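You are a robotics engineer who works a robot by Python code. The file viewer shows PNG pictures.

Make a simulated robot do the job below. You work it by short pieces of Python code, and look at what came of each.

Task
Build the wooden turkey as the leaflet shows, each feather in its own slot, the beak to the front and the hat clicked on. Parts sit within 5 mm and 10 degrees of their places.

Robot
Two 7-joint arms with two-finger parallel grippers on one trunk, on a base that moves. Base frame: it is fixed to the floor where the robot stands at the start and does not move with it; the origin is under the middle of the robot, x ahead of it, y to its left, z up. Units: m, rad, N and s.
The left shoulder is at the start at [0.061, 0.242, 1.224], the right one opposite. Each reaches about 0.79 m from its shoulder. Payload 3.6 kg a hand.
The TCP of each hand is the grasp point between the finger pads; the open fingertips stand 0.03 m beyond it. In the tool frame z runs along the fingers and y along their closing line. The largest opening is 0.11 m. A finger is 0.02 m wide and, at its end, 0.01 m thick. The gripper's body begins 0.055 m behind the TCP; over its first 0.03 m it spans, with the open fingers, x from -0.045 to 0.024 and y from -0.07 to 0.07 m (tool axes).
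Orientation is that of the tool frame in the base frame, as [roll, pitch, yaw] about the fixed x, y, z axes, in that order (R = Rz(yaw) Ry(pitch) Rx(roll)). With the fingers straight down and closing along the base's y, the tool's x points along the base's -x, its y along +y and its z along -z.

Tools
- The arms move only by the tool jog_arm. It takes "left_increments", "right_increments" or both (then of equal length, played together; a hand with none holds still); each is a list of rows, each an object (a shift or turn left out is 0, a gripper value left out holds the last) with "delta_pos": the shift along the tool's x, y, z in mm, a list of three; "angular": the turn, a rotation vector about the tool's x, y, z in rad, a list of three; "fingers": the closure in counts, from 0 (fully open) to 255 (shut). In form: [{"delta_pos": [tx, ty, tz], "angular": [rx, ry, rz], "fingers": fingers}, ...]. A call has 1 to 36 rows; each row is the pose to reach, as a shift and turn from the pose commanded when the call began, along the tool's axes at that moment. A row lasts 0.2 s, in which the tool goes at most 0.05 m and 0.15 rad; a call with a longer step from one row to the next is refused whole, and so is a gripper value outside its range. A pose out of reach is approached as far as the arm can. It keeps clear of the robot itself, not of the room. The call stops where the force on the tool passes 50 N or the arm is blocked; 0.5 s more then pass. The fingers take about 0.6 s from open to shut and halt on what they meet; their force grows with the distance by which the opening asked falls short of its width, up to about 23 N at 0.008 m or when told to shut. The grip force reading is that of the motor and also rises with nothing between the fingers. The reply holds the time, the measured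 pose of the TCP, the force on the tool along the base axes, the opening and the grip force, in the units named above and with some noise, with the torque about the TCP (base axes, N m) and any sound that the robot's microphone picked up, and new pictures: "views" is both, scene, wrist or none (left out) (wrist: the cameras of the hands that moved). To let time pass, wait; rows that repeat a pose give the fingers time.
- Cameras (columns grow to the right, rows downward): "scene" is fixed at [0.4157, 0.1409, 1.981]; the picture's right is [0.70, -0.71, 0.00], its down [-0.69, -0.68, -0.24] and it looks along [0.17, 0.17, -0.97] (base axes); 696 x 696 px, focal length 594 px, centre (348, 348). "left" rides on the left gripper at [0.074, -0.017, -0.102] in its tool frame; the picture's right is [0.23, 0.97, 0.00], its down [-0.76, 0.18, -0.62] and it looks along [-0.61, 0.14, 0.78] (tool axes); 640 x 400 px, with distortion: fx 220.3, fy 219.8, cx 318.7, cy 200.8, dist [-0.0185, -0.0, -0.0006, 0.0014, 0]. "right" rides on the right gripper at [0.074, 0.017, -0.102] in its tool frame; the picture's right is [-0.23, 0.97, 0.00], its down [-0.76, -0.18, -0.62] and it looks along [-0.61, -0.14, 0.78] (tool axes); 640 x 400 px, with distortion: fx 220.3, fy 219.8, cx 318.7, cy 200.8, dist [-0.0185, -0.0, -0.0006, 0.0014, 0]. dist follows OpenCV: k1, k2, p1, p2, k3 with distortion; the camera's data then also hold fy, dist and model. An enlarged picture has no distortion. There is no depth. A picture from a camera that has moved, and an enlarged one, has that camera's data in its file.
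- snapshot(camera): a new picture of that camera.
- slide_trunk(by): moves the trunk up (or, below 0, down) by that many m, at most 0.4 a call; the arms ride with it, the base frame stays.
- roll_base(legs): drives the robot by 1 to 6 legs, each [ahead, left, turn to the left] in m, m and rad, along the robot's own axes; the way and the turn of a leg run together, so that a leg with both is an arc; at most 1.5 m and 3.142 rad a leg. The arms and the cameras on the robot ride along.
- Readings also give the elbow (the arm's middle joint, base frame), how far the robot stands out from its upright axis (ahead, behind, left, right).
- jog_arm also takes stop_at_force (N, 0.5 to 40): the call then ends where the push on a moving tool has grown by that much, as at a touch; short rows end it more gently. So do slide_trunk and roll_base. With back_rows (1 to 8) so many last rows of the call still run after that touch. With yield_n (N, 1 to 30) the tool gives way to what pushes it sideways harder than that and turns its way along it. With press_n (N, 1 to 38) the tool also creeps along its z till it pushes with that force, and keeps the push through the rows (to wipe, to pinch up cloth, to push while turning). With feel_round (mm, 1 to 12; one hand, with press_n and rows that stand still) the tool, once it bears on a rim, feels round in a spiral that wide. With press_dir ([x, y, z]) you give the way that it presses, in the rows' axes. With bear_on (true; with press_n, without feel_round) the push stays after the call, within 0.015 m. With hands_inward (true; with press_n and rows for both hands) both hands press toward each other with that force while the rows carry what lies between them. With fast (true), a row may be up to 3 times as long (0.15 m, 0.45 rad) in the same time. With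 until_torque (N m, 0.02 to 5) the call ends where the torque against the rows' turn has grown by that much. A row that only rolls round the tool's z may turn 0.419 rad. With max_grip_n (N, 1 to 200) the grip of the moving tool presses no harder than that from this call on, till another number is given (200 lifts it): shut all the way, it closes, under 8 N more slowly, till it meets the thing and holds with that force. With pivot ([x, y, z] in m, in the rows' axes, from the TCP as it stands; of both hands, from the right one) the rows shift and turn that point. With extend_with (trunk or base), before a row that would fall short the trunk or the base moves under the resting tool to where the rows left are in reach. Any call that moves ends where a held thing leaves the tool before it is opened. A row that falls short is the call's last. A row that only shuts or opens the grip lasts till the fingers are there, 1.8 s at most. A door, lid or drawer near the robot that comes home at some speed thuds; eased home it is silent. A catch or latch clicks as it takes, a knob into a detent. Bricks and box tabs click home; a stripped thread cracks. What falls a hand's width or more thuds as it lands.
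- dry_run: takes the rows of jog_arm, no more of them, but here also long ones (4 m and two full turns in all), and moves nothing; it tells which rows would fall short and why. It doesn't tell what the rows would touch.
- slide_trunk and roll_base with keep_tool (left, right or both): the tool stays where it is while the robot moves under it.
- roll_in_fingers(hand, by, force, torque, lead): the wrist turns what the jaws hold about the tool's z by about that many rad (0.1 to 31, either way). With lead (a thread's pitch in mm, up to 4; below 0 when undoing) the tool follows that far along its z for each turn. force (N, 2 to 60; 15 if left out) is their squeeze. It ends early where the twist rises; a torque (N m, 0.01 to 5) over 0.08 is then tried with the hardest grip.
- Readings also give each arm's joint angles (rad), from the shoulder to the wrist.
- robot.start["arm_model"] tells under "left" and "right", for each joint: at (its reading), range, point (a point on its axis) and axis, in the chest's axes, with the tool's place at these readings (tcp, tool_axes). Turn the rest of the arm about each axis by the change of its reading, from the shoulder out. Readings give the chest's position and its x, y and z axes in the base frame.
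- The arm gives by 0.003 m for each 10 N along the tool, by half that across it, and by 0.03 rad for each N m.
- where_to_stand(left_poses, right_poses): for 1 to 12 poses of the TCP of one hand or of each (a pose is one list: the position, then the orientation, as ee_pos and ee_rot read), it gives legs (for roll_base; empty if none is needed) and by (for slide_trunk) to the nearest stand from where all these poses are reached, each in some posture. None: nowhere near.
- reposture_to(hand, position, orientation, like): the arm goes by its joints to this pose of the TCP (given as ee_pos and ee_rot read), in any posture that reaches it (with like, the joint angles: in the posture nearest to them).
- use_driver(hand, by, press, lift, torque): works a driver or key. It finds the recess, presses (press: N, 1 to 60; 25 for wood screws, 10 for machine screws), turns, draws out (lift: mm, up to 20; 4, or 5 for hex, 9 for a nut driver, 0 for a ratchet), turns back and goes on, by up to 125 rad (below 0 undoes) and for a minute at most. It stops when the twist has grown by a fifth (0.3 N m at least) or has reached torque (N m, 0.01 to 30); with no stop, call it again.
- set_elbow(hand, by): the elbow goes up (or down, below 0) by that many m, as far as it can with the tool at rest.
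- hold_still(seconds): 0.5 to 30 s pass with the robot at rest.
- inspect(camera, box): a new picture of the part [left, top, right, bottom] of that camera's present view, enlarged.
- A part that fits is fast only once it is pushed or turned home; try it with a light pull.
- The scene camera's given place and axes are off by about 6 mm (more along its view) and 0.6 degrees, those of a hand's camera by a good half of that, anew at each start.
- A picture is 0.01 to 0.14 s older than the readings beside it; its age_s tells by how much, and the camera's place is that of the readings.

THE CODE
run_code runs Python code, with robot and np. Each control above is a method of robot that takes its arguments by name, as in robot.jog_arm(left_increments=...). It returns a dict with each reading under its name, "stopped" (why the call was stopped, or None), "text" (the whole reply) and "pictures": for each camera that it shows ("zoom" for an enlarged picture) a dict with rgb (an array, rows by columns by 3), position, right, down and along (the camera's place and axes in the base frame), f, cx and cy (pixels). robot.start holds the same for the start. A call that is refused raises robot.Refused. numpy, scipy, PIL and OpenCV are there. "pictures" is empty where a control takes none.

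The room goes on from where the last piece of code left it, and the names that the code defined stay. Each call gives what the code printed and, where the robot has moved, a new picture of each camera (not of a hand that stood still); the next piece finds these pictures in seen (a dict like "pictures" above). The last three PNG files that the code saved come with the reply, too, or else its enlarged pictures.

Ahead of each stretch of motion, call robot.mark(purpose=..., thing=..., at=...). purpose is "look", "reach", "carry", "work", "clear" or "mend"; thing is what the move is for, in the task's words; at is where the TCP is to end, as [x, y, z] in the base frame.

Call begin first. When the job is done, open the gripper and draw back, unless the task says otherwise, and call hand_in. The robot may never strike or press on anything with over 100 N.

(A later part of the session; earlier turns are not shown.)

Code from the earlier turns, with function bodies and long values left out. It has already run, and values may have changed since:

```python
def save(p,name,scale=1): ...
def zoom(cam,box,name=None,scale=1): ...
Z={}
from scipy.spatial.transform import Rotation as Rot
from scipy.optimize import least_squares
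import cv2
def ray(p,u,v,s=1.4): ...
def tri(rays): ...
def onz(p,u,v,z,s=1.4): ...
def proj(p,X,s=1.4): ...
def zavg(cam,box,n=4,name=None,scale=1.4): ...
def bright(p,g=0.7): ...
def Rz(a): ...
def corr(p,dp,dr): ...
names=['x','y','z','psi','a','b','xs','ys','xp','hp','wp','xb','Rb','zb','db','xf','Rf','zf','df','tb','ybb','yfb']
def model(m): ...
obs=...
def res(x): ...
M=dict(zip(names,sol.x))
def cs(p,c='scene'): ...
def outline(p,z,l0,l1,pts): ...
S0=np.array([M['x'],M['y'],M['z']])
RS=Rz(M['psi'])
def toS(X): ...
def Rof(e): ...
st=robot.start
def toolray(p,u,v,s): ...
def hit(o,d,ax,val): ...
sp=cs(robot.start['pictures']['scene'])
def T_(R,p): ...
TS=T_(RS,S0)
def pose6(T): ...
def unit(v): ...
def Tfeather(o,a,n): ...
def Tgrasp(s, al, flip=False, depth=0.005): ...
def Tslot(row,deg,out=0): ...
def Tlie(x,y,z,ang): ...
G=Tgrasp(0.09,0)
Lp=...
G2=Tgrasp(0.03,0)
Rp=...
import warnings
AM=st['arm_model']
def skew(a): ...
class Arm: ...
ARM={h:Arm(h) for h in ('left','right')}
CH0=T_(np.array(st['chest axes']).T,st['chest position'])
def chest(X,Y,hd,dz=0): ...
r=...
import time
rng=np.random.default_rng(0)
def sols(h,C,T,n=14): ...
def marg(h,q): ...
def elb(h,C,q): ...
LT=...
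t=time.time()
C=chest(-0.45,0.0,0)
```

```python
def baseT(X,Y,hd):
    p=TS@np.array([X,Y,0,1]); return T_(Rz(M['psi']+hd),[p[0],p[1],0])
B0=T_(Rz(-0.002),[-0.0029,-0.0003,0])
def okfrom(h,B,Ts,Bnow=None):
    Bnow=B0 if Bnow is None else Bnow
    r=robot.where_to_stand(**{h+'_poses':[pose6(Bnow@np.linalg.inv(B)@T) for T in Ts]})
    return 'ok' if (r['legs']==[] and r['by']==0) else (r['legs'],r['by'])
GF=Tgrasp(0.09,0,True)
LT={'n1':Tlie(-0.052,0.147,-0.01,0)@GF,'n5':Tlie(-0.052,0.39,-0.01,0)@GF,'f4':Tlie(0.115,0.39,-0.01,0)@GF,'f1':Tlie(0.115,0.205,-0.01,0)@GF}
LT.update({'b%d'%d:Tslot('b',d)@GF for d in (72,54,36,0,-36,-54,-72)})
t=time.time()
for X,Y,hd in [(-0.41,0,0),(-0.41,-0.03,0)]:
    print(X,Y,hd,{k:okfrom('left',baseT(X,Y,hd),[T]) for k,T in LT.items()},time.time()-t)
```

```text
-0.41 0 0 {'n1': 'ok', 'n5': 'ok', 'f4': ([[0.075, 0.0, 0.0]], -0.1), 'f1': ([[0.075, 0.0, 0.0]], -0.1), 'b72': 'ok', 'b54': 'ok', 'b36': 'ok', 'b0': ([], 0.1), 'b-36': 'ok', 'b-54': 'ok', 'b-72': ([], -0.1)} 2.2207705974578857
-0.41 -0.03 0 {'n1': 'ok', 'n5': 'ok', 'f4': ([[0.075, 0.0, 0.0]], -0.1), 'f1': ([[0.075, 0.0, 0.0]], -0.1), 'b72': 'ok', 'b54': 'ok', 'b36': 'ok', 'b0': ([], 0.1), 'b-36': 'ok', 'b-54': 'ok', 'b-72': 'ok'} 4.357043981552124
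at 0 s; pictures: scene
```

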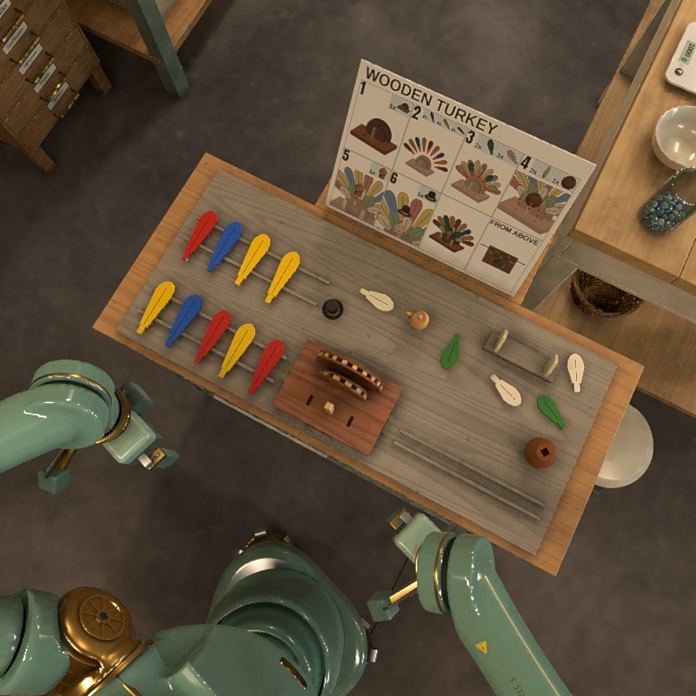

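```python
for i in range(4):
    r=robot.snapshot(camera='left'); p=r['pictures']['left']
    print({k:v for k,v in r.items() if k not in('pictures',)} if i==0 else '', {k:v for k,v in p.items() if k!='rgb'})
print({k:v for k,v in st['pictures']['left'].items() if k!='rgb'})
print({k:v for k,v in st['pictures']['right'].items() if k!='rgb'})
RR=Rof(st['right_ee_rot']); PR=np.array(st['right_ee_pos'])
for uv,z in [((258,305),1.229),((440,118),1.229),((275,330),1.275),((470,135),1.275),((712,205),1.24),((85,745),1.29),((305,790),1.28),((130,878),1.29),((230,180),1.22),((290,238),1.235)]:
    print(uv,RR.T@(onz(cs(Z['grip']),*uv,z)-PR)*1000)
```

```text
{'stopped': None, 'text': 'taken', 'taken': ''} {'position': array([0.2053, 0.3792, 1.3151]), 'right': array([-0.2275,  0.9738,  0.0002]), 'down': array([0.761 , 0.1776, 0.6241]), 'along': array([ 0.6076,  0.1422, -0.7814]), 'f': 220.3, 'cx': 318.7, 'cy': 200.8, 'fy': 219.8, 'dist': array([-0.0185, -0.    , -0.0006,  0.0014,  0.    ]), 'model': 'radial', 'age_s': 0.047}
 {'position': array([0.2053, 0.3792, 1.3151]), 'right': array([-0.2275,  0.9738,  0.0002]), 'down': array([0.761 , 0.1776, 0.6241]), 'along': array([ 0.6076,  0.1422, -0.7814]), 'f': 220.3, 'cx': 318.7, 'cy': 200.8, 'fy': 219.8, 'dist': array([-0.0185, -0.    , -0.0006,  0.0014,  0.    ]), 'model': 'radial', 'age_s': 0.047}
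 {'position': array([0.2053, 0.3792, 1.3151]), 'right': array([-0.2275,  0.9738,  0.0002]), 'down': array([0.761 , 0.1776, 0.6241]), 'along': array([ 0.6076,  0.1422, -0.7814]), 'f': 220.3, 'cx': 318.7, 'cy': 200.8, 'fy': 219.8, 'dist': array([-0.0185, -0.    , -0.0006,  0.0014,  0.    ]), 'model': 'radial', 'age_s': 0.047}
 {'position': array([0.2053, 0.3792, 1.3151]), 'right': array([-0.2275,  0.9738,  0.0002]), 'down': array([0.761 , 0.1776, 0.6241]), 'along': array([ 0.6076,  0.1422, -0.7814]), 'f': 220.3, 'cx': 318.7, 'cy': 200.8, 'fy': 219.8, 'dist': array([-0.0185, -0.    , -0.0006,  0.0014,  0.    ]), 'model': 'radial', 'age_s': 0.047}
{'position': array([0.2053, 0.3792, 1.3151]), 'right': array([-0.2275,  0.9738,  0.0002]), 'down': array([0.761 , 0.1776, 0.6241]), 'along': array([ 0.6076,  0.1422, -0.7814]), 'f': 220.3, 'cx': 318.7, 'cy': 200.8, 'fy': 219.8, 'dist': array([-0.0185, -0.    , -0.0006,  0.0014,  0.    ]), 'model': 'radial', 'age_s': 0.047}
{'position': array([0.3633, 0.0241, 1.2761]), 'right': array([ 0.2267,  0.974 , -0.0004]), 'down': array([ 0.7631, -0.1774,  0.6215]), 'along': array([ 0.6052, -0.1413, -0.7834]), 'f': 220.3, 'cx': 318.7, 'cy': 200.8, 'fy': 219.8, 'dist': array([-0.0185, -0.    , -0.0006,  0.0014,  0.    ]), 'model': 'radial', 'age_s': 0.042}
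(258, 305) [ 26.8882  55.6385 -55.4061]
(440, 118) [-18.4238  54.647  -55.4508]
(275, 330) [  27.3801   55.6279 -101.4057]
(470, 135) [ -17.5506   53.9979 -101.4496]
(712, 205) [-40.351   12.4867 -66.4478]
(85, 745) [  93.0763   35.5004 -116.328 ]
(305, 790) [  74.2992    4.6876 -106.3286]
(130, 878) [ 101.9674   17.0271 -116.3082]
(230, 180) [ 15.1362  72.941  -46.4281]
(290, 238) [ 14.8961  59.9923 -61.4207]
at 0 s; pictures: none, as the robot has not moved
```

```python
def up(T,d): T=T.copy(); T[2,3]+=d; return T
LT={'n1':Tlie(-0.052,0.147,-0.01,0)@GF,'n5':Tlie(-0.052,0.39,-0.01,0)@GF,'f4':Tlie(0.115,0.39,-0.01,0)@GF,'f1':Tlie(0.115,0.205,-0.01,0)@GF}
LT.update({'b%d'%d:Tslot('b',d,0.02)@GF for d in (72,54,36,0,-36,-54,-72)})
seed=np.array([1.2,0.6,-1.3,1.6,1.85,-1.9,-1.6]); seed2=np.array([0.8,0.4,-1.3,2.0,-0.1,-1.9,-0.6])
for X,Y,hd in [(-0.48,0.06,-30),(-0.46,0.05,-25),(-0.44,0.03,-20),(-0.46,0.08,-30),(-0.47,0.10,-35),(-0.47,0.06,-35)]:
    C=chest(X,Y,np.radians(hd)); print(X,Y,hd)
    o=[]
    for k,T in LT.items():
        q,e=ARM['left'].ik(np.linalg.inv(C)@T,seed2 if k[0]=='b' else seed)
        o.append('%s %.2f(%d)%s'%(k,marg('left',q),1+np.argmin(np.minimum(q-ARM['left'].lo,ARM['left'].hi-q)),'' if e<1e-3 else ' FAIL'))
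    print('  ',o); print('  ',okfrom('left',baseT(X,Y,np.radians(hd)),list(LT.values())))
```

```text
-0.48 0.06 -30
   ['n1 0.50(4)', 'n5 0.58(4)', 'f4 0.66(7)', 'f1 0.97(5)', 'b72 0.16(4)', 'b54 0.05(4) FAIL', 'b36 0.05(4) FAIL', 'b0 0.21(4)', 'b-36 0.32(6)', 'b-54 0.34(6)', 'b-72 0.40(6)']
   ok
-0.46 0.05 -25
   ['n1 0.49(4)', 'n5 0.56(4)', 'f4 0.70(7)', 'f1 0.98(5)', 'b72 0.16(4)', 'b54 0.05(4) FAIL', 'b36 0.05(4) FAIL', 'b0 0.22(4)', 'b-36 0.32(6)', 'b-54 0.35(6)', 'b-72 0.39(2)']
   ok
-0.44 0.03 -20
   ['n1 0.47(4)', 'n5 0.56(4)', 'f4 0.70(7)', 'f1 0.99(5)', 'b72 0.14(4)', 'b54 0.05(4) FAIL', 'b36 0.05(4) FAIL', 'b0 0.20(4)', 'b-36 0.33(6)', 'b-54 0.35(6)', 'b-72 0.34(2)']
   ([[0.0, 0.075, 0.0]], 0.0)
-0.46 0.08 -30
   ['n1 0.44(4)', 'n5 0.47(4)', 'f4 0.77(7)', 'f1 0.97(5)', 'b72 0.15(4)', 'b54 0.05(4) FAIL', 'b36 0.05(4) FAIL', 'b0 0.24(4)', 'b-36 0.28(6)', 'b-54 0.31(6)', 'b-72 0.38(6)']
   ok
-0.47 0.1 -35
   ['n1 0.43(4)', 'n5 0.45(4)', 'f4 0.76(7)', 'f1 0.95(5)', 'b72 0.14(4)', 'b54 0.05(4) FAIL', 'b36 0.05(4) FAIL', 'b0 0.25(4)', 'b-36 0.25(6)', 'b-54 0.29(6)', 'b-72 0.36(6)']
   ok
-0.47 0.06 -35
   ['n1 0.39(4)', 'n5 0.52(4)', 'f4 0.63(7)', 'f1 0.94(5)', 'b72 0.10(4)', 'b54 0.05(4) FAIL', 'b36 0.05(4) FAIL', 'b0 0.12(4)', 'b-36 0.21(6)', 'b-54 0.23(6)', 'b-72 0.28(6)']
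   ([[0.0, 0.075, 0.0]], 0.0)
at 0 s; pictures: scene
```

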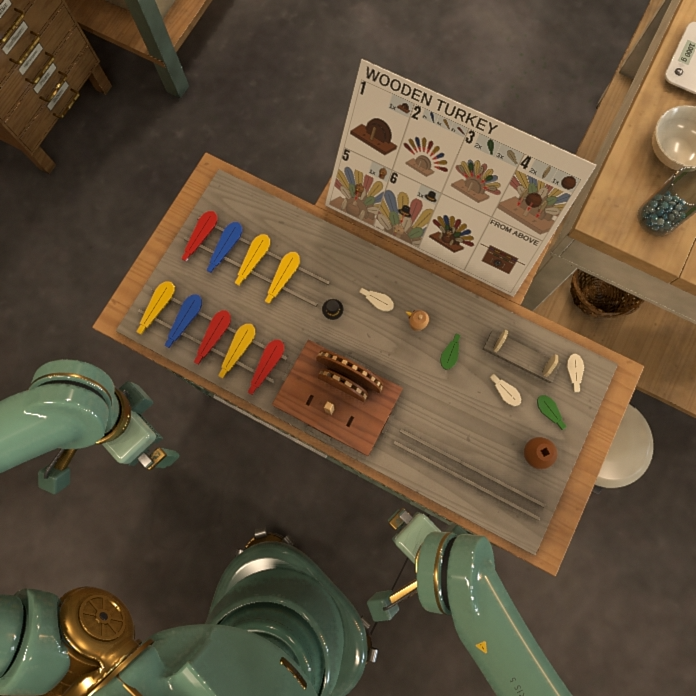

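```python
def back(T,d): return T@T_(np.eye(3),[0,0,-d])
LT.update({'w36':back(Tslot('b',36,0.02)@GF,0.025),'w54':back(Tslot('b',54,0.02)@GF,0.025)})
for X,Y,hd in [(-0.49,0.12,-30),(-0.48,0.12,-25),(-0.48,0.14,-25),(-0.50,0.14,-30),(-0.47,0.10,-20),(-0.49,0.16,-30)]:
    C=chest(X,Y,np.radians(hd)); print(X,Y,hd)
    o=[]
    for k,T in LT.items():
        q,e=ARM['left'].ik(np.linalg.inv(C)@T,seed2 if k[0] in 'bw' else seed)
        o.append('%s %.2f(%d)%s'%(k,marg('left',q),1+np.argmin(np.minimum(q-ARM['left'].lo,ARM['left'].hi-q)),'' if e<1e-3 else ' FAIL'))
    print('  ',o); print('  ',okfrom('left',baseT(X,Y,np.radians(hd)),list(LT.values())[:12]))
```

```text
-0.49 0.12 -30
   ['n1 0.62(4)', 'n5 0.54(4)', 'f4 0.81(7)', 'f1 1.00(5)', 'b72 0.25(4)', 'b54 0.17(4)', 'b36 0.17(4)', 'b0 0.42(6)', 'b-36 0.41(6)', 'b-54 0.39(2)', 'b-72 0.27(2)', 'w36 0.12(4)', 'w54 0.12(4)']
   ([[0.0, 0.075, 0.0], [0.0, 0.0, -0.262]], 0.0)
-0.48 0.12 -25
   ['n1 0.67(4)', 'n5 0.55(4)', 'f4 0.85(7)', 'f1 0.99(6)', 'b72 0.29(4)', 'b54 0.21(4)', 'b36 0.22(4)', 'b0 0.46(6)', 'b-36 0.40(2)', 'b-54 0.27(2)', 'b-72 0.14(2)', 'w36 0.17(4)', 'w54 0.16(4)']
   ([[0.075, 0.0, 0.0], [0.0, 0.0, -0.524]], 0.1)
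-0.48 0.14 -25
   ['n1 0.71(4)', 'n5 0.53(4)', 'f4 0.89(7)', 'f1 0.99(6)', 'b72 0.33(4)', 'b54 0.26(4)', 'b36 0.28(4)', 'b0 0.47(6)', 'b-36 0.34(2)', 'b-54 0.20(2)', 'b-72 0.05(2) FAIL', 'w36 0.23(4)', 'w54 0.21(4)']
   ([[0.0, 0.0, -0.262]], 0.0)
-0.5 0.14 -30
   ['n1 0.69(4)', 'n5 0.56(4)', 'f4 0.84(7)', 'f1 0.99(4)', 'b72 0.31(4)', 'b54 0.23(4)', 'b36 0.24(4)', 'b0 0.46(6)', 'b-36 0.46(2)', 'b-54 0.33(2)', 'b-72 0.19(2)', 'w36 0.20(4)', 'w54 0.18(4)']
   ([[0.0, 0.0, -0.262]], 0.0)
-0.47 0.1 -20
   ['n1 0.69(4)', 'n5 0.58(4)', 'f4 0.81(7)', 'f1 0.98(4)', 'b72 0.29(4)', 'b54 0.21(4)', 'b36 0.22(4)', 'b0 0.48(4)', 'b-36 0.35(2)', 'b-54 0.23(2)', 'b-72 0.10(2)', 'w36 0.17(4)', 'w54 0.16(4)']
   ([[0.075, 0.0, 0.0], [0.0, 0.0, -0.524]], 0.1)
-0.49 0.16 -30
   ['n1 0.69(4)', 'n5 0.50(4)', 'f4 0.92(7)', 'f1 1.00(6)', 'b72 0.33(4)', 'b54 0.26(4)', 'b36 0.28(4)', 'b0 0.45(6)', 'b-36 0.39(2)', 'b-54 0.25(2)', 'b-72 0.09(2)', 'w36 0.24(4)', 'w54 0.21(4)']
   ([[0.0, 0.0, -0.262]], 0.0)
at 0 s; pictures: scene
```

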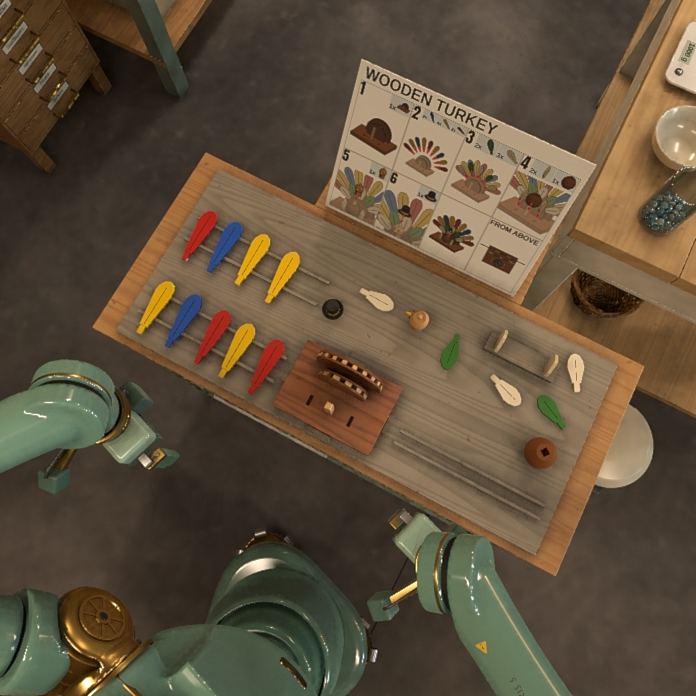

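```python
for X,Y,hd in [(-0.49,0.12,-30),(-0.495,0.13,-35),(-0.50,0.14,-38),(-0.51,0.15,-42)]:
    C=chest(X,Y,np.radians(hd));o=[]
    for k,T in LT.items():
        q,e=ARM['left'].ik(np.linalg.inv(C)@T,seed2 if k[0] in 'bw' else seed)
        w=okfrom('left',baseT(X,Y,np.radians(hd)),[T])
        o.append('%s %.2f(%d)%s %s'%(k,marg('left',q),1+np.argmin(np.minimum(q-ARM['left'].lo,ARM['left'].hi-q)),'' if e<1e-3 else ' FAIL','' if w=='ok' else w))
    print(X,Y,hd,o)
```

```text
-0.49 0.12 -30 ['n1 0.62(4) ', 'n5 0.54(4) ', 'f4 0.81(7) ([[0.075, 0.0, 0.0]], 0.0)', 'f1 1.00(5) ([[0.075, 0.0, 0.0]], 0.0)', 'b72 0.25(4) ', 'b54 0.17(4) ', 'b36 0.17(4) ', 'b0 0.42(6) ', 'b-36 0.41(6) ', 'b-54 0.39(2) ([[0.0, -0.075, 0.0]], 0.0)', 'b-72 0.27(2) ([[0.075, -0.075, 0.0]], 0.0)', 'w36 0.12(4) ', 'w54 0.12(4) ']
-0.495 0.13 -35 ['n1 0.57(4) ', 'n5 0.50(4) ', 'f4 0.80(7) ([[0.0, 0.075, 0.0]], 0.0)', 'f1 0.97(5) ([[0.075, 0.0, 0.0]], 0.0)', 'b72 0.23(4) ', 'b54 0.14(4) ', 'b36 0.14(4) ', 'b0 0.38(6) ', 'b-36 0.36(6) ', 'b-54 0.42(6) ([[0.0, -0.075, 0.0]], 0.0)', 'b-72 0.36(2) ([[0.075, 0.0, 0.0]], 0.0)', 'w36 0.09(4) ', 'w54 0.09(4) ']
-0.5 0.14 -38 ['n1 0.56(4) ', 'n5 0.49(4) ', 'f4 0.79(7) ([[0.075, 0.0, 0.0]], 0.0)', 'f1 0.96(5) ([], -0.1)', 'b72 0.22(4) ', 'b54 0.13(4) ', 'b36 0.13(4) ', 'b0 0.36(6) ', 'b-36 0.34(6) ', 'b-54 0.40(6) ([[0.0, -0.075, 0.0]], 0.0)', 'b-72 0.41(2) ([[0.075, 0.0, 0.0]], 0.0)', 'w36 0.09(4) ', 'w54 0.09(4) ']
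-0.51 0.15 -42 ['n1 0.55(4) ', 'n5 0.50(4) ', 'f4 0.76(7) ([[0.0, 0.075, 0.0]], 0.0)', 'f1 0.95(5) ([[0.075, 0.0, 0.0]], 0.0)', 'b72 0.21(4) ', 'b54 0.12(4) ', 'b36 0.12(4) ', 'b0 0.34(6) ', 'b-36 0.32(6) ', 'b-54 0.39(6) ', 'b-72 0.48(2) ([], -0.1)', 'w36 0.08(4) ', 'w54 0.08(4) ']
at 0 s; pictures: scene
```

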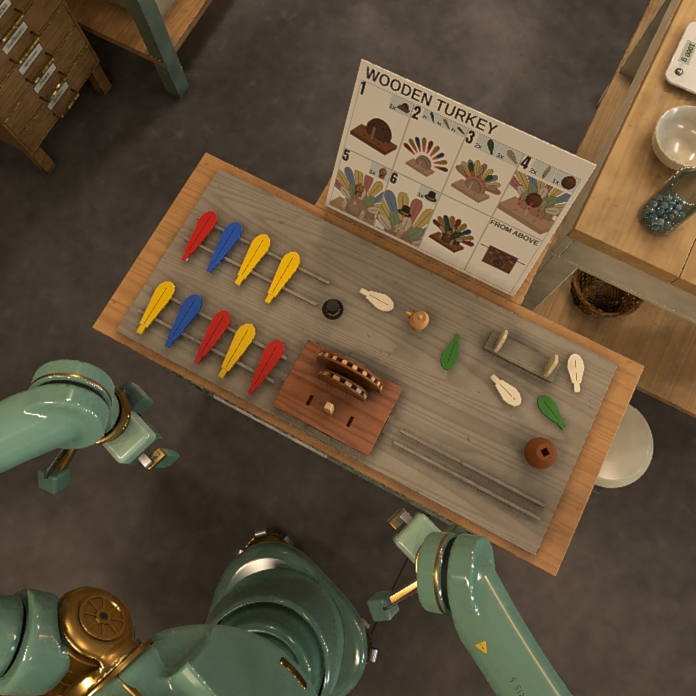

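```python
def row(Tc,T,f=None):
    D=np.linalg.inv(Tc)@T
    r={'delta_pos':[float(x) for x in D[:3,3]*1000],'angular':[float(x) for x in Rot.from_matrix(D[:3,:3]).as_rotvec()]}
    if f is not None: r['fingers']=int(f)
    return r
TL0=T_(Rof([np.pi,0,np.pi]),[0.2793,0.3965,1.2131])
for X,Y,hd in [(-0.49,0.12,-30),(-0.475,0.10,-28)]:
  B=baseT(X,Y,np.radians(hd))
  for k in ['f4','f1','b-54','b-72','w36']:
    r=robot.dry_run(left_increments=[row(TL0,B0@np.linalg.inv(B)@LT[k])]); print(k,r['text'])
```

```text
f4 every row is in reach
f1 every row is in reach
b-54 left hand would fall short: row 1 (row 1: joint 4 at its end (1 is at the shoulder); short by 0.333 m and 1.885 rad; another posture of the arm reaches the last pose; with extend_with the robot looks for a place from which the rows are in reach)
b-72 left hand would fall short: row 1 (row 1: joint 4 at its end (1 is at the shoulder); short by 0.378 m and 1.815 rad; another posture of the arm reaches the last pose; with extend_with the robot looks for a place from which the rows are in reach)
w36 left hand would fall short: row 1 (row 1: joint 4 at its end (1 is at the shoulder); short by 0.142 m and 1.274 rad; another posture of the arm reaches the last pose; with extend_with the robot looks for a place from which the rows are in reach)
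f4 every row is in reach
f1 every row is in reach
b-54 left hand would fall short: row 1 (row 1: joint 4 at its end (1 is at the shoulder); short by 0.339 m and 1.92 rad; another posture of the arm reaches the last pose; with extend_with the robot looks for a place from which the rows are in reach)
b-72 left hand would fall short: row 1 (row 1: joint 4 at its end (1 is at the shoulder); short by 0.385 m and 1.85 rad; another posture of the arm reaches the last pose; with extend_with the robot looks for a place from which the rows are in reach)
w36 left hand would fall short: row 1 (row 1: joint 4 at its end (1 is at the shoulder); short by 0.162 m and 1.501 rad; another posture of the arm reaches the last pose; with extend_with the robot looks for a place from which the rows are in reach)
at 0 s; pictures: scene
```

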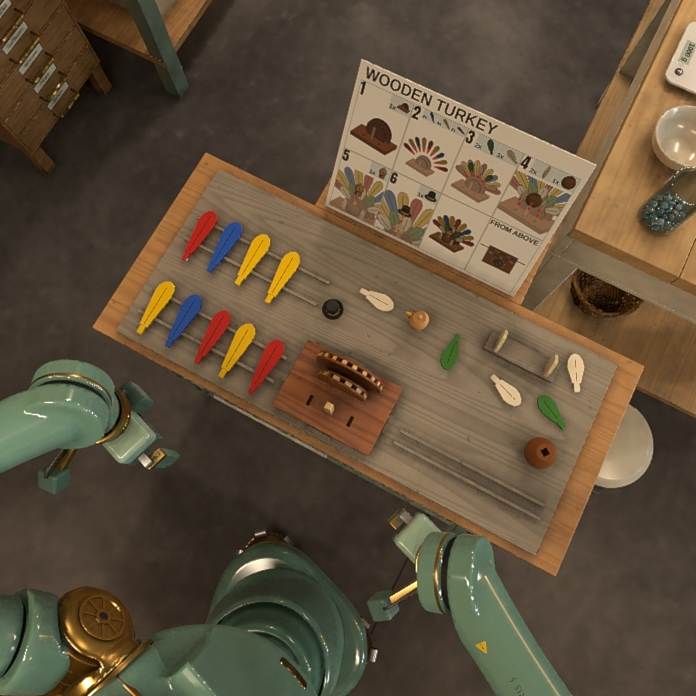

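```python
B=baseT(-0.49,0.12,np.radians(-29))
def leg_to(Bn,Bt):
    D=np.linalg.inv(Bn)@Bt; th=np.arctan2(D[1,0],D[0,0]); v=Rz(-th/2)@D[:3,3]/np.sinc(th/2/np.pi)
    return [float(v[0]),float(v[1]),float(th)]
lg=leg_to(B0,B); print(lg)
robot.mark(purpose='reach',thing='long red feather',at=[float(x) for x in LT['n1'][:3,3]])
r=robot.roll_base(legs=[lg]); print(r['text']); last=r
```

```text
[-0.01191071678131345, 0.2455375713246186, -0.21082282754971696]
time: 2.8
left_ee_pos: [0.368, 0.5745, 1.2125]
left_ee_rot: [3.139, 0.0, 2.929]
left_contact_force: [0.6, -1.1, 0.1]
left_torque: [0.0, 0.02, -0.02]
left_opening: 0.1099
left_grip_force: 0.1
left_joint angles: [0.506, 2.47, -0.255, 2.215, 2.861, -1.564, 0.686]
left_elbow: [0.1034, 0.6781, 1.4558]
right_ee_pos: [0.442, 0.158, 1.175]
right_ee_rot: [3.14, -0.002, 2.931]
right_contact_force: [-0.6, -0.4, 1.4]
right_torque: [0.01, 0.01, -0.01]
right_opening: 0.1104
right_grip_force: 0.0
right_joint angles: [2.117, 0.178, -1.66, 1.541, -1.766, 1.918, -2.416]
right_elbow: [0.2943, -0.0889, 1.3452]
trunk travel left (down, up): [-0.339, 0.424]
robot x, y, heading: [0.0155, 0.2433, -0.212]
stands out: [0.495, 0.285, 0.513, 0.328]
chest position: [0.0537, 0.2348, 1.226]
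chest axes: [[0.9712, -0.2086, -0.1149], [0.21, 0.9777, 0.0001], [0.1123, -0.0242, 0.9934]]
at 3 s; pictures: scene, right, left
```

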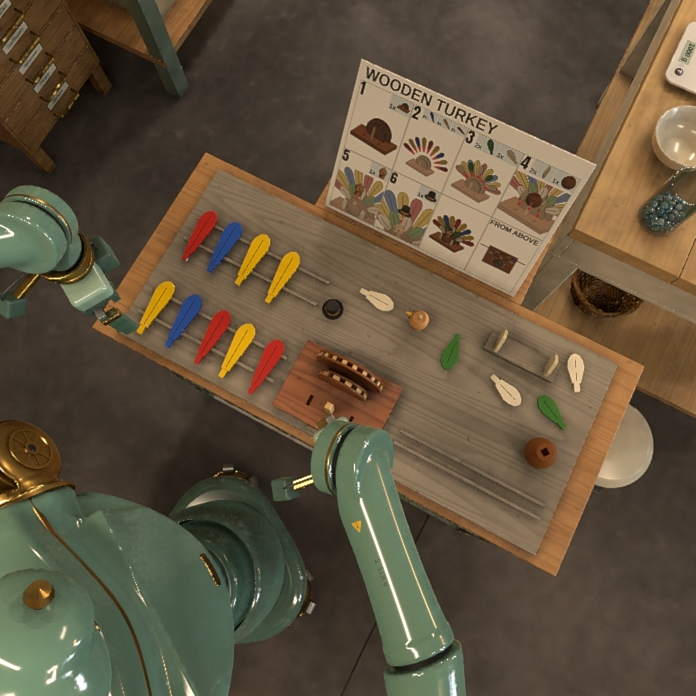

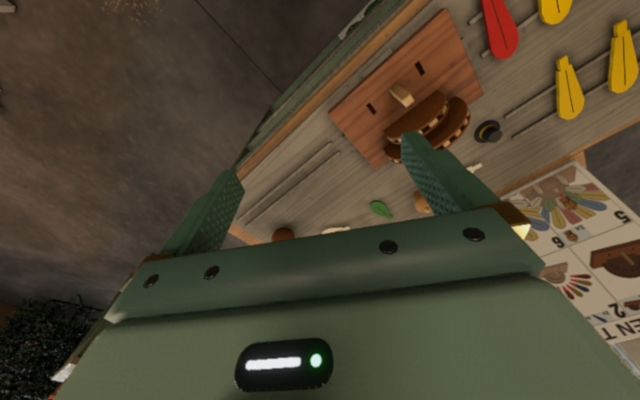

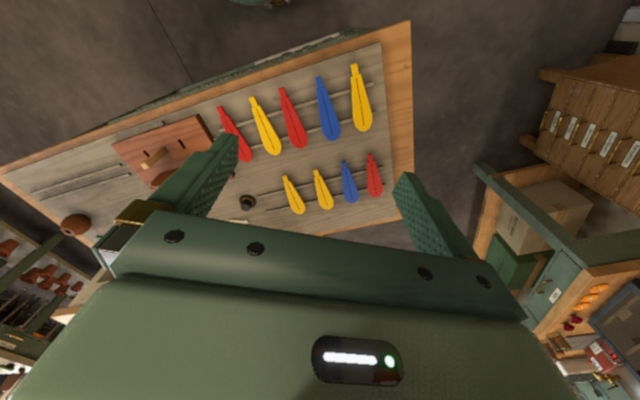

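```python
from scipy.ndimage import map_coordinates, gaussian_filter, gaussian_filter1d
def camT(p):
    R=np.c_[p['right'],p['down'],p['along']]; u,_,vt=np.linalg.svd(R); return T_(u@vt,p['position'])
def dT(v): return T_(Rot.from_rotvec(v[3:6]).as_matrix(),v[:3])
# nominal mounts (camera in tool frame)
def mount(sg):
    al=unit([-0.6064,0.1417*sg,0.7824]); rt=np.array([0.2271*sg,0.9739,0]); rt=unit(rt-al*(rt@al)); return T_(np.c_[rt,np.cross(al,rt),al],[0.074,-0.017*sg,-0.102])
MT={'left':mount(1),'right':mount(-1)}
def toolT(p,h): return camT(p)@np.linalg.inv(MT[h])
for h in MT:
    for p,rr in [(st['pictures'][h],st),(seen[h],last)]:
        T=toolT(p,h); print(h,np.round(pose6(T),4),rr[h+'_ee_pos'],rr[h+'_ee_rot'])
    print(np.round(pose6(toolT(last['pictures'][h],h)),4))
Z['r2']=zavg('right',[320,0,530,175]); save(bright(Z['r2']),'r2.png',2)
Z['l2']=zavg('left',[200,55,400,220]); save(bright(Z['l2']),'l2.png',2)
Z['l2s']=zavg('left',[100,100,230,195]); save(bright(Z['l2s']),'l2s.png',2)
```

```text
left [ 0.2795  0.3963  1.2132  3.1412  0.0016 -3.1414] [0.2791, 0.3987, 1.2121] [3.139, 0.002, 3.141]
left [0.3683 0.5744 1.2137 3.1411 0.0007 2.9283] [0.368, 0.5745, 1.2125] [3.139, 0.0, 2.929]
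Traceback (most recent call last):
  File "code23", line 14, in <module>
    print(np.round(pose6(toolT(last['pictures'][h],h)),4))
                               ~~~~~~~~~~~~~~~~^^^
KeyError: 'left'
at 3 s; pictures: none, as the robot has not moved
```

```python
for p,rr in [(st['pictures']['right'],st),(seen['right'],last)]:
    T=toolT(p,'right'); print(np.round(pose6(T),4),rr['right_ee_pos'],rr['right_ee_rot'])
Z['r2']=zavg('right',[320,0,530,175]); save(bright(Z['r2']),'r2.png',2)
Z['l2']=zavg('left',[200,55,400,220]); save(bright(Z['l2']),'l2.png',2)
Z['l2s']=zavg('left',[100,100,230,195]); save(bright(Z['l2s']),'l2s.png',2)
for k in ['r2','l2','l2s']: print(Z[k]['position'],Z[k]['f'],Z[k]['cx'],Z[k]['cy'])
print(seen['left']['position'],seen['right']['position'])
```

```text
[ 0.4371  0.0072  1.174   3.1414 -0.0016 -3.1411] [0.4355, 0.0068, 1.1736] [-3.141, -0.001, 3.139]
[ 0.4414  0.1586  1.1742 -3.1415 -0.0005  2.9298] [0.442, 0.158, 1.175] [3.14, -0.002, 2.931]
[0.3727 0.1908 1.2762] 481.6 81.2 453.3
[0.2923 0.5734 1.3156] 521.4 365.8 350.6
[0.2923 0.5734 1.3156] 894.5 957.4 420.2
[0.2923 0.5734 1.3156] [0.3727 0.1908 1.2762]
at 3 s; pictures: r2.png, l2.png, l2s.png
```

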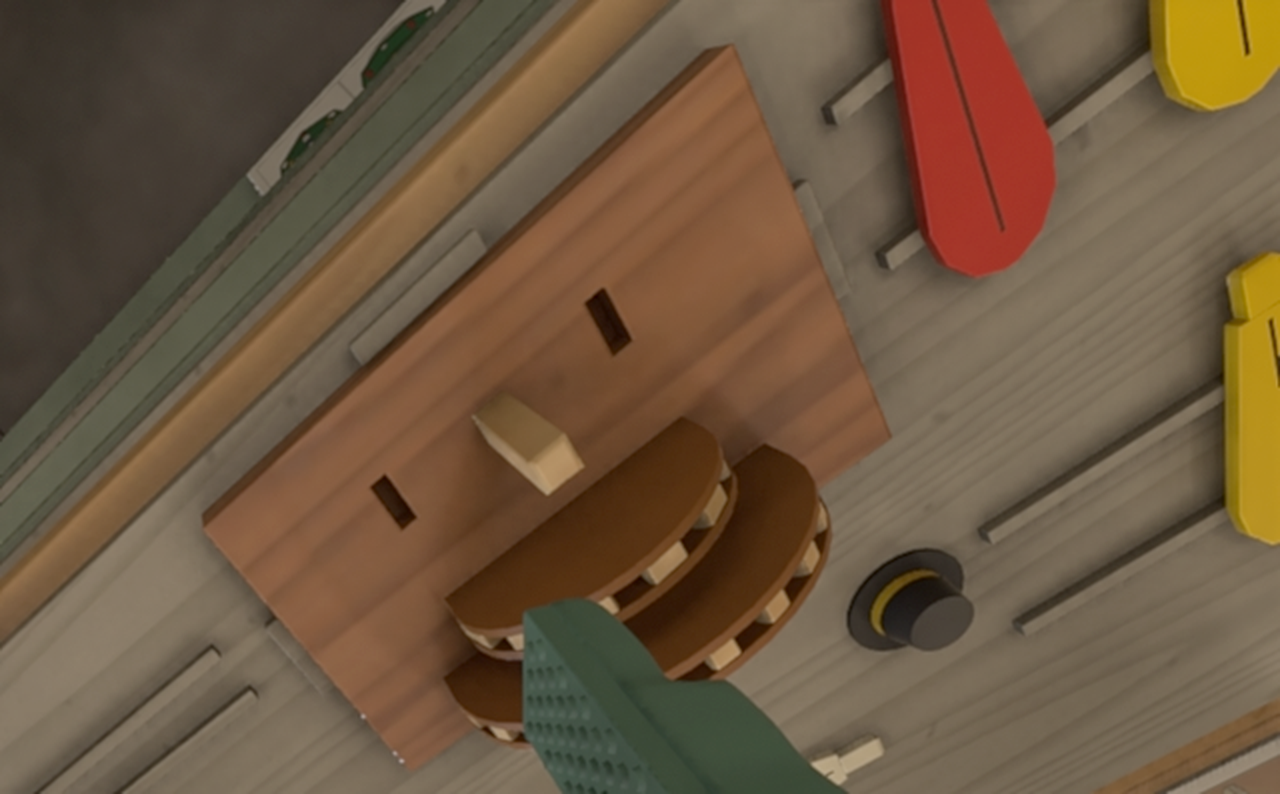

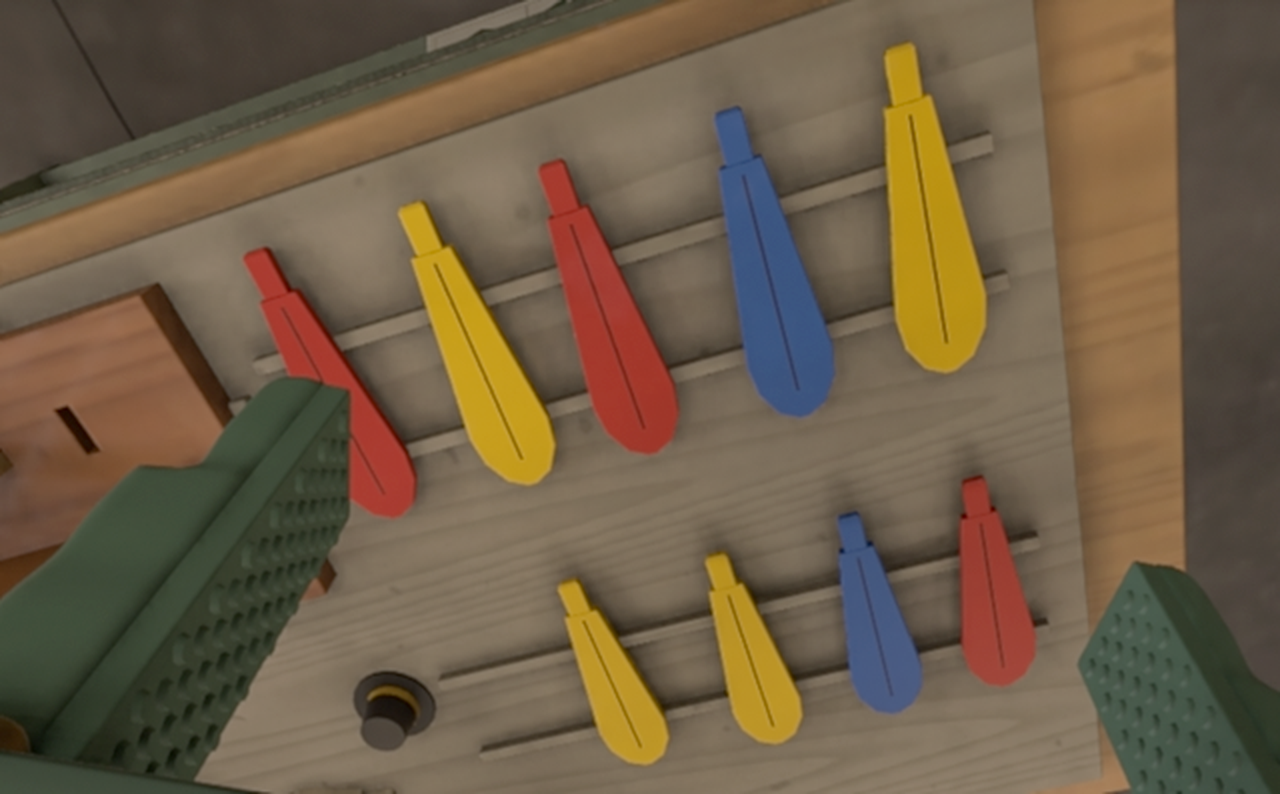

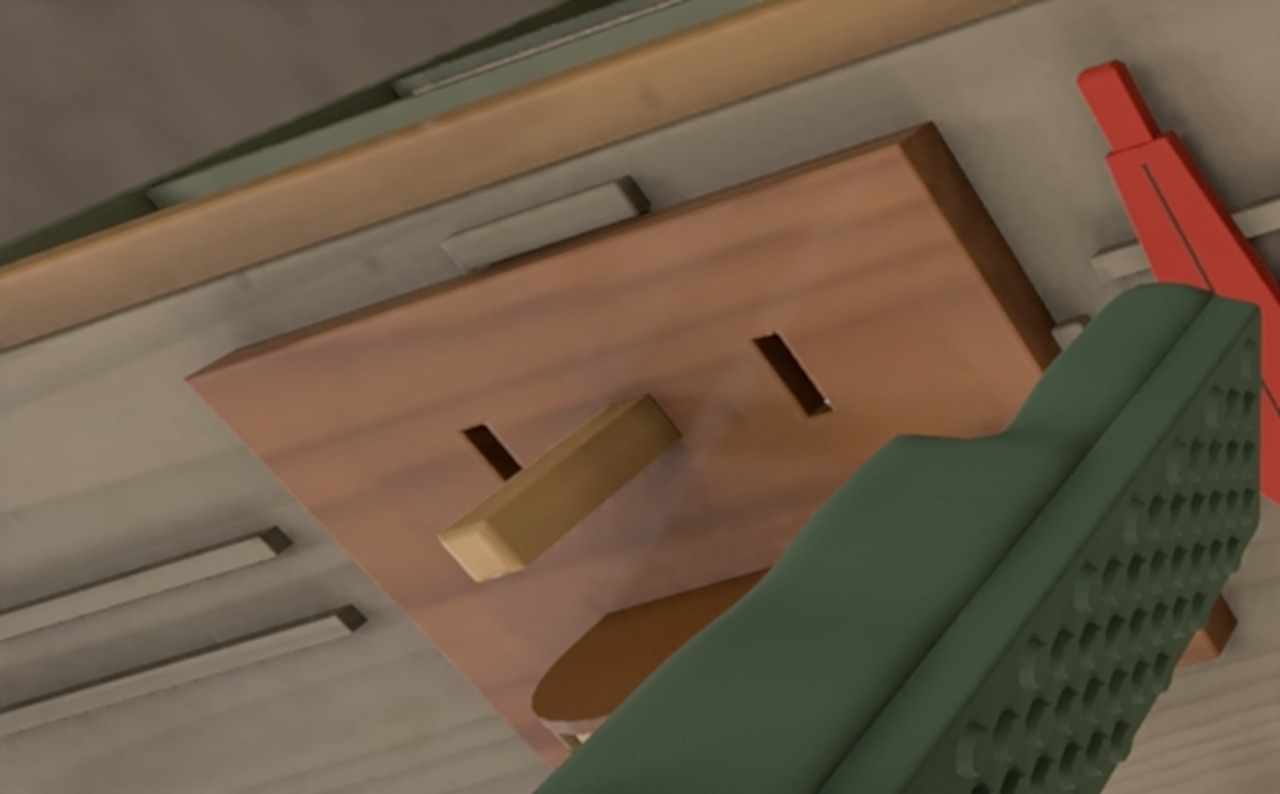

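```python
CAM={k:'scene' for k in ['stand','L','R','arc','hh','f1','wing','body']}
CAM.update({k:'right' for k in ['rs','rarc','r2']}); CAM.update({k:'left' for k in ['ls','lf','fing','fing2','l2','l2s']})
def prj(Tc,p,X):
    X=(np.atleast_2d(X)-Tc[:3,3])@Tc[:3,:3]
    return np.c_[X[:,0]/X[:,2]*p['f']+p['cx'],X[:,1]/X[:,2]*p['f']+p['cy']]
def tf(T,X): return np.atleast_2d(X)@T[:3,:3].T+T[:3,3]
def samp(img,uv): return np.stack([map_coordinates(img[...,c].astype(float),[uv[...,1],uv[...,0]],order=1,cval=np.nan) for c in range(3)],-1)
def find_line(p,Tc,Tf,L,rngw=0.007,rnga=0.007,s0=0.004,zt=0.003):
    """Tf: feather frame guess. Returns pixel ends (tenon side, tip side); None where not seen."""
    ds=0.0002
    s=np.arange(s0-rnga-0.002,s0+L+rnga+0.002,ds); w=np.arange(-rngw,rngw+1e-9,0.0001)
    SS,WW=np.meshgrid(s,w,indexing='ij')
    uv=prj(Tc,p,tf(Tf,np.c_[SS.ravel(),WW.ravel(),np.full(SS.size,zt)])).reshape(SS.shape+(2,))
    I=samp(p['rgb'],uv).max(-1); val=np.isfinite(I); I=np.where(val,I,np.nanmean(I))
    Is=gaussian_filter(I,(1,1.5)); k=14
    bg=np.minimum(np.roll(Is,k,1),np.roll(Is,-k,1)); D=np.clip((bg-Is)/np.maximum(bg,10),0,None)*val; D[:,:k]=0; D[:,-k:]=0
    mid=(s>s0+0.1*L)&(s<s0+0.9*L); ii=np.where(mid)[0]; sc=s0+L/2; best=(-1,)
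    for sl in np.linspace(-0.12,0.12,49):
        off=np.round(sl*(s[ii]-sc)/0.0001).astype(int)
        jj=np.clip(np.arange(len(w))[None,:]+off[:,None],0,len(w)-1); v=D[ii[:,None],jj].mean(0)
        if v.max()>best[0]: best=(v.max(),sl,w[v.argmax()])
    _,sl,w0=best
    for it in range(2):
        c=w0+sl*(s-sc); wt=D*(np.abs(w[None,:]-c[:,None])<0.0009); m=wt.sum(1); cen=(wt*w).sum(1)/np.maximum(m,1e-9)
        lev=np.percentile(m[mid],70); g=mid&(m>0.45*lev)
        if g.sum()<20: return None,None,None
        sl,w0=np.polyfit(s[g]-sc,cen[g],1)
    ms=gaussian_filter1d(m,1.5); out=[]
    for s_e,sg in ((s0,1),(s0+L,-1)):
        n=12; cand=np.where(np.abs(s-s_e)<rnga)[0]; cand=cand[(cand>n)&(cand<len(s)-n-1)]
        sco=np.array([sg*(ms[i+1:i+n].mean()-ms[i-n+1:i].mean()) for i in cand]); i=cand[sco.argmax()]
        inner=ms[i+sg*n:i+sg*3*n:sg].mean(); outer=ms[i-sg*n]
        seg=ms[i-n:i+n+1][::sg]; fr=np.clip((seg-outer)/(inner-outer+1e-9),0,1).sum()
        se=s[i]+sg*(n+0.5-fr)*ds
        j=int(np.argmin(np.abs(w-(w0+sl*(se-sc))))); ok=inner>0.35*lev and outer<0.35*inner and val[i-n,j] and val[i+n,j]
        cA=samp(p['rgb'],prj(Tc,p,tf(Tf,[[se-sg*0.0017,w[j],zt]])))[0]; cB=samp(p['rgb'],prj(Tc,p,tf(Tf,[[se+sg*0.004,w[j]+0.003,zt]])))[0]
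        ok=ok and np.linalg.norm(cA-cB)<0.2*np.linalg.norm(cB)
        out.append(prj(Tc,p,tf(Tf,[[se,w0+sl*(se-sc),zt]]))[0] if ok else None)
    sg_=s[g]; pts=prj(Tc,p,tf(Tf,[[q,w0+sl*(q-sc),zt] for q in (sg_.min(),sg_.max())]))
    return out[0],out[1],pts
# first guesses of the feathers from the scene view
FE={}
for k,zn,a,b,z in [('n1','L',(627,903),(727,720),.905),('n2','L',(493,821),(593,647),.905),('n3','L',(379,758),(481,585),.905),('n4','L',(244,681),(345,511),.905),('n5','L',(114,619),(218,451),.905),
 ('f1','L',(706,478),(802,313),.905),('f2','L',(568,393),(664,231),.905),('f3','L',(437,334),(534,174),.905),('f4','L',(320,280),(419,122),.905),
 ('c1','hh',(445,325),(588,403),.899),('c2','wing',(203,559),(324,685),.899),('c3','wing',(824,532),(815,364),.899),('g2','wing',(671,843),(561,700),.899),('g1','R',(254,250),(220,337),.899)]:
    A=onz(cs(Z[zn]),*a,z);Bq=onz(cs(Z[zn]),*b,z);e=unit(Bq-A); o=A-0.004*e; FE[k]=[o[0],o[1],np.arctan2(e[1],e[0])]
def isl(k): return k[0] in 'nf'
def Tfe(v,z): return T_(Rz(v[2]),[v[0],v[1],z-0.003])
OBS={}
def addpts(zn,s,d,sig=1.0):
    OBS.setdefault(zn,{}).update({k:((np.array(uv)+0.5)/s-0.5,sig) for k,uv in d.items()})
for zn,c,s,o in obs: addpts(zn,s,o,1.0)
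del OBS['rarc']['b-1.5'],OBS['rarc']['b-0.5'],OBS['rarc']['b0.5'],OBS['rarc']['b1.5'],OBS['rarc']['b2.5']
addpts('rarc',2,{'b-0.5':(759,743),'b0.5':(935,672),'b1.5':(1066,588),'b2.5':(1135,497)},2)
addpts('r2',2,{'D':(735,46),'A':(891,436),'C':(203,526),'B':(409,771),'sl':(608,321),'sr':(393,502),'post':(557,464),'fL':(684,418),'bL':(766,444),'fR':(446,599),'bR':(445,677)},0.7)
addpts('l2s',2,{'D':(900,143),'C':(186,378),'sl':(792,374),'post':(474,553),'Db':(932,122),'fR':(607,614)},0.8)
addpts('fing',1.6,{'p++':(275,73),'p-+':(204,208)},1.2); addpts('fing2',1.6,{'p+-':(766,94),'p--':(766,248)},1.2)
def detect(zn,keys,Tc,zl=0.905,zs=0.899,Ll=0.082,Ls=0.039):
    for k in keys:
        a,b,_=find_line(Z[zn],Tc,Tfe(FE[k],zl if isl(k) else zs),Ll if isl(k) else Ls)
        for e,uv in (('0',a),('1',b)):
            if uv is not None: OBS.setdefault(zn,{})[k+':'+e]=(uv,0.5)
        print(zn,k,None if a is None else np.round(a,1),None if b is None else np.round(b,1),end=' | ')
    print()
LK=['n1','n2','n3','n4','n5','f1','f2','f3','f4']
detect('L',LK,camT(cs(Z['L']))); detect('f1',['n1','n2'],camT(cs(Z['f1']))); detect('hh',['c1'],camT(cs(Z['hh']))); detect('wing',['c2','c3','g2'],camT(cs(Z['wing']))); detect('R',['g1','c2','c3','g2'],camT(cs(Z['R'])))
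detect('lf',['n1','n2','n3','n4','f2','f3'],camT(cs(Z['lf'],'left'))); detect('l2',LK,camT(cs(Z['l2'],'left'))); detect('r2',['n1'],camT(cs(Z['r2'],'right')))
```

```text
L n1 [447.5 641.5] [519.8 514.9] | L n2 [350.6 586.8] [423.8 462. ] | L n3 [269.1 541.2] [343.3 417.5] | L n4 [172.3 486.5] [247.3 364.4] | L n5 [ 79.8 442. ] [155.7 321.4] | L f1 [503.8 341. ] [572.9 223. ] | L f2 [404.4 280.6] [474.2 164.6] | L f3 [310.6 238.3] [381.5 123.2] | L f4 [227.6 200.2] [299.5  86.1] | 
f1 n1 [278.9 512.8] [431.1 246.2] | f1 n2 [ 75.4 398.1] [229.7 134.8] | 
hh c1 [316.8 230.9] [420.3 288.4] | 
wing c2 [143.3 398.3] [231.2 489.9] | wing c3 [588.7 380.3] [582.3 259.7] | wing g2 [479.3 602.7] [400.5 500.4] | 
R g1 [180.5 178.3] [156.7 241.1] | R c2 [330.2 310.2] [380.5 362.6] | R c3 [584.8 300.1] [581.1 231.2] | R g2 [522.2 427. ] [477.4 368.8] | 
lf n1 [157.9 110.5] [168.2 193.4] | lf n2 [238.4 107.1] [240.7 190.9] | lf n3 [307.3 104.1] [302.6 189.1] | lf n4 [391.1 101. ] [377.8 185.7] | lf f2 [309.7 261.5] [305.7 318.2] | lf f3 [374.7 255.9] [365.  313.8] | 
l2 n1 [140.7 153.5] [191.5 246.5] | l2 n2 [217.  131.6] [260.5 229.2] | l2 n3 [284.9 111.9] [321.5 213.6] | l2 n4 [371.1  87.1] [398.6 194.6] | l2 n5 [454.7  57.2] [472.9 171. ] | l2 f1 [291.3 309.9] [320.  373.3] | l2 f2 [363.7 297.3] [386.2 362.8] | l2 f3 [428.6 278.5] [445.5 347.4] | l2 f4 [490.  261.5] [501.1 333. ] | 
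r2 n1 None [501.2 114.9] |
at 3 s; pictures: none, as the robot has not moved
```

```python
PAR={k:float(M[k]) for k in names}; PRI={}
PAR.update({'th':0.016,'zl':0.905,'zs':0.899,'Ll':0.082,'Ls':0.039,'px':0.0097,'pz':0.03,'du':0.,'dv':0.})
PRI.update({'px':(0.0098,0.0004),'pz':(0.03,0.0004),'du':(0,0.5),'dv':(0,0.5),'th':(0.016,0.004),'db':(np.radians(18),0.001),'df':(np.radians(30),0.004)})
for k,v in FE.items():
    for i in range(3): PAR['%s_%d'%(k,i)]=v[i]
for c,sg in [('scene',1),('left',0.55),('right',0.55)]:
    for i in range(6): PAR['%s_%d'%(c,i)]=0.; PRI['%s_%d'%(c,i)]=(0,(0.004 if i<3 else 0.006)*sg)
OPEN={}
def pid(zn): p=Z[zn]; return 'P%s%d'%(CAM[zn][0],abs(hash(tuple(np.round(np.r_[p['position'],p['along']],4))))%10**6)
def Ccor(c,P=None): P=P or PAR; return dT(np.array([P['%s_%d'%(c,i)] for i in range(6)]))
def camtrue(p,c,P=None): return camT(p)@Ccor(c,P)
def pint(p,P=None): P=P or PAR; return {'f':p['f'],'cx':p['cx']+P['du'],'cy':p['cy']+P['dv'],'rgb':p['rgb']}
def allpts(P):
    X=model(P); X['Db']=X['D']-[0,0,P['th']]; X['Cb']=X['C']-[0,0,P['th']]; X['Ab']=X['A']-[0,0,P['th']]
    for k in FE:
        x,y,a=[P['%s_%d'%(k,i)] for i in range(3)]; z,L=(P['zl'],P['Ll']) if isl(k) else (P['zs'],P['Ls'])
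        for e,s in (('0',0.004),('1',0.004+L)): X[k+':'+e]=np.array([x+s*np.cos(a),y+s*np.sin(a),z])
    return X
EXTRA=[]
def bundle(verbose=True):
    for zn in OBS:
        if CAM[zn]!='scene':
            for i in range(6):
                k='%s_%d'%(pid(zn),i)
                if k not in PAR: PAR[k]=0.; PRI[k]=(0,0.0003 if i<3 else 0.0006)
    keys=list(PAR); lab=[]
    pre={zn:(camT(Z[zn]),pid(zn) if CAM[zn]!='scene' else None) for zn in OBS}
    def res(x,labels=False):
        P=dict(zip(keys,x)); X=allpts(P); r=[]; cc={c:Ccor(c,P) for c in ('scene','left','right')}
        for zn,o in OBS.items():
            c=CAM[zn]; T0,pi=pre[zn]; Tc=T0@(Ccor(pi,P)@cc[c] if pi else cc[c]); pp=pint(Z[zn],P)
            kw=[k for k in o if k in X]
            if kw:
                r.append(((prj(Tc,pp,np.array([X[k] for k in kw]))-np.array([o[k][0] for k in kw]))/np.array([o[k][1] for k in kw])[:,None]).ravel())
                if labels: lab.extend([(zn,k) for k in kw for _ in (0,1)])
            for k in o:
                if k[0]=='p' and k[1] in '+-':
                    Xt=[P['px']*(1 if k[1]=='+' else -1),OPEN.get(zn,0.11)/2*(1 if k[2]=='+' else -1),P['pz']]
                    r.append((prj(MT[c]@cc[c],pp,Xt)[0]-o[k][0])/o[k][1])
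                    if labels: lab.extend([(zn,k)]*2)
        r.append(np.array([(P[k]-m)/s for k,(m,s) in PRI.items()]))
        if labels: lab.extend([('prior',k) for k in PRI])
        for fn in EXTRA:
            e=np.atleast_1d(fn(P)); r.append(e)
            if labels: lab.extend([('extra',fn.__name__)]*len(e))
        return np.concatenate(r)
    xs=np.array([1.0 if k in('du','dv') else 0.003 for k in keys])
    s=least_squares(res,np.array([PAR[k] for k in keys]),x_scale=xs,loss='soft_l1',f_scale=1.5,max_nfev=30)
    PAR.update(dict(zip(keys,map(float,s.x)))); r=res(s.x,True)
    sd=dict(zip(keys,np.sqrt(np.diag(np.linalg.pinv(s.jac.T@s.jac)))))
    if verbose:
        print('rms',np.sqrt(np.mean(r**2)),[(lab[i],round(r[i],1)) for i in np.argsort(-np.abs(r))[:8]])
        print({k:'%.2f±%.2f'%(PAR[k]*1000,sd[k]*1000) for k in names+['th','zl','zs','Ll','Ls','px','pz','du','dv']})
        for c in ('scene','left','right'): print(c,[ '%.1f±%.1f'%(PAR['%s_%d'%(c,i)]*1000,sd['%s_%d'%(c,i)]*1000) for i in range(6)])
    return sd
t=time.time(); sd=bundle(); print(time.time()-t)
```

```text
rms 0.7271329905366474 [(('rarc', 'f1.5'), np.float64(-5.3)), (('ls', 'fL'), np.float64(-2.3)), (('r2', 'fL'), np.float64(-2.1)), (('prior', 'scene_2'), np.float64(-2.0)), (('prior', 'Pl102927_0'), np.float64(2.0)), (('arc', 'b-1.5'), np.float64(1.9)), (('rarc', 'post'), np.float64(1.9)), (('l2s', 'D'), np.float64(1.8))]
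{'x': '520.38±0.86', 'y': '274.21±0.77', 'z': '907.73±1.31', 'psi': '299.61±1.70', 'a': '69.21±0.22', 'b': '99.28±0.26', 'xs': '-30.06±0.24', 'ys': '42.00±0.18', 'xp': '-30.00±0.24', 'hp': '65.66±0.41', 'wp': '6.04±0.16', 'xb': '47.70±0.25', 'Rb': '64.59±0.26', 'zb': '18.86±0.50', 'db': '313.98±0.98', 'xf': '19.84±0.23', 'Rf': '46.69±0.34', 'zf': '18.58±0.49', 'df': '522.61±3.86', 'tb': '6.62±0.19', 'ybb': '65.34±0.21', 'yfb': '47.42±0.18', 'th': '17.27±0.82', 'zl': '902.88±1.30', 'zs': '451.35±1.90', 'Ll': '82.59±0.22', 'Ls': '55.78±0.15', 'px': '9.46±0.13', 'pz': '29.97±0.39', 'du': '-433.81±282.77', 'dv': '-422.14±287.17'}
scene ['1.6±1.9', '-2.3±2.0', '-8.2±1.9', '-2.1±1.8', '-4.1±1.6', '-6.7±1.6']
left ['-3.1±0.3', '0.5±0.4', '2.6±0.5', '2.9±1.9', '4.5±1.8', '-1.9±1.4']
right ['1.9±1.1', '1.0±1.2', '3.4±1.2', '4.2±2.3', '4.0±1.9', '-1.8±1.8']
5.406935214996338
at 3 s; pictures: none, as the robot has not moved
```

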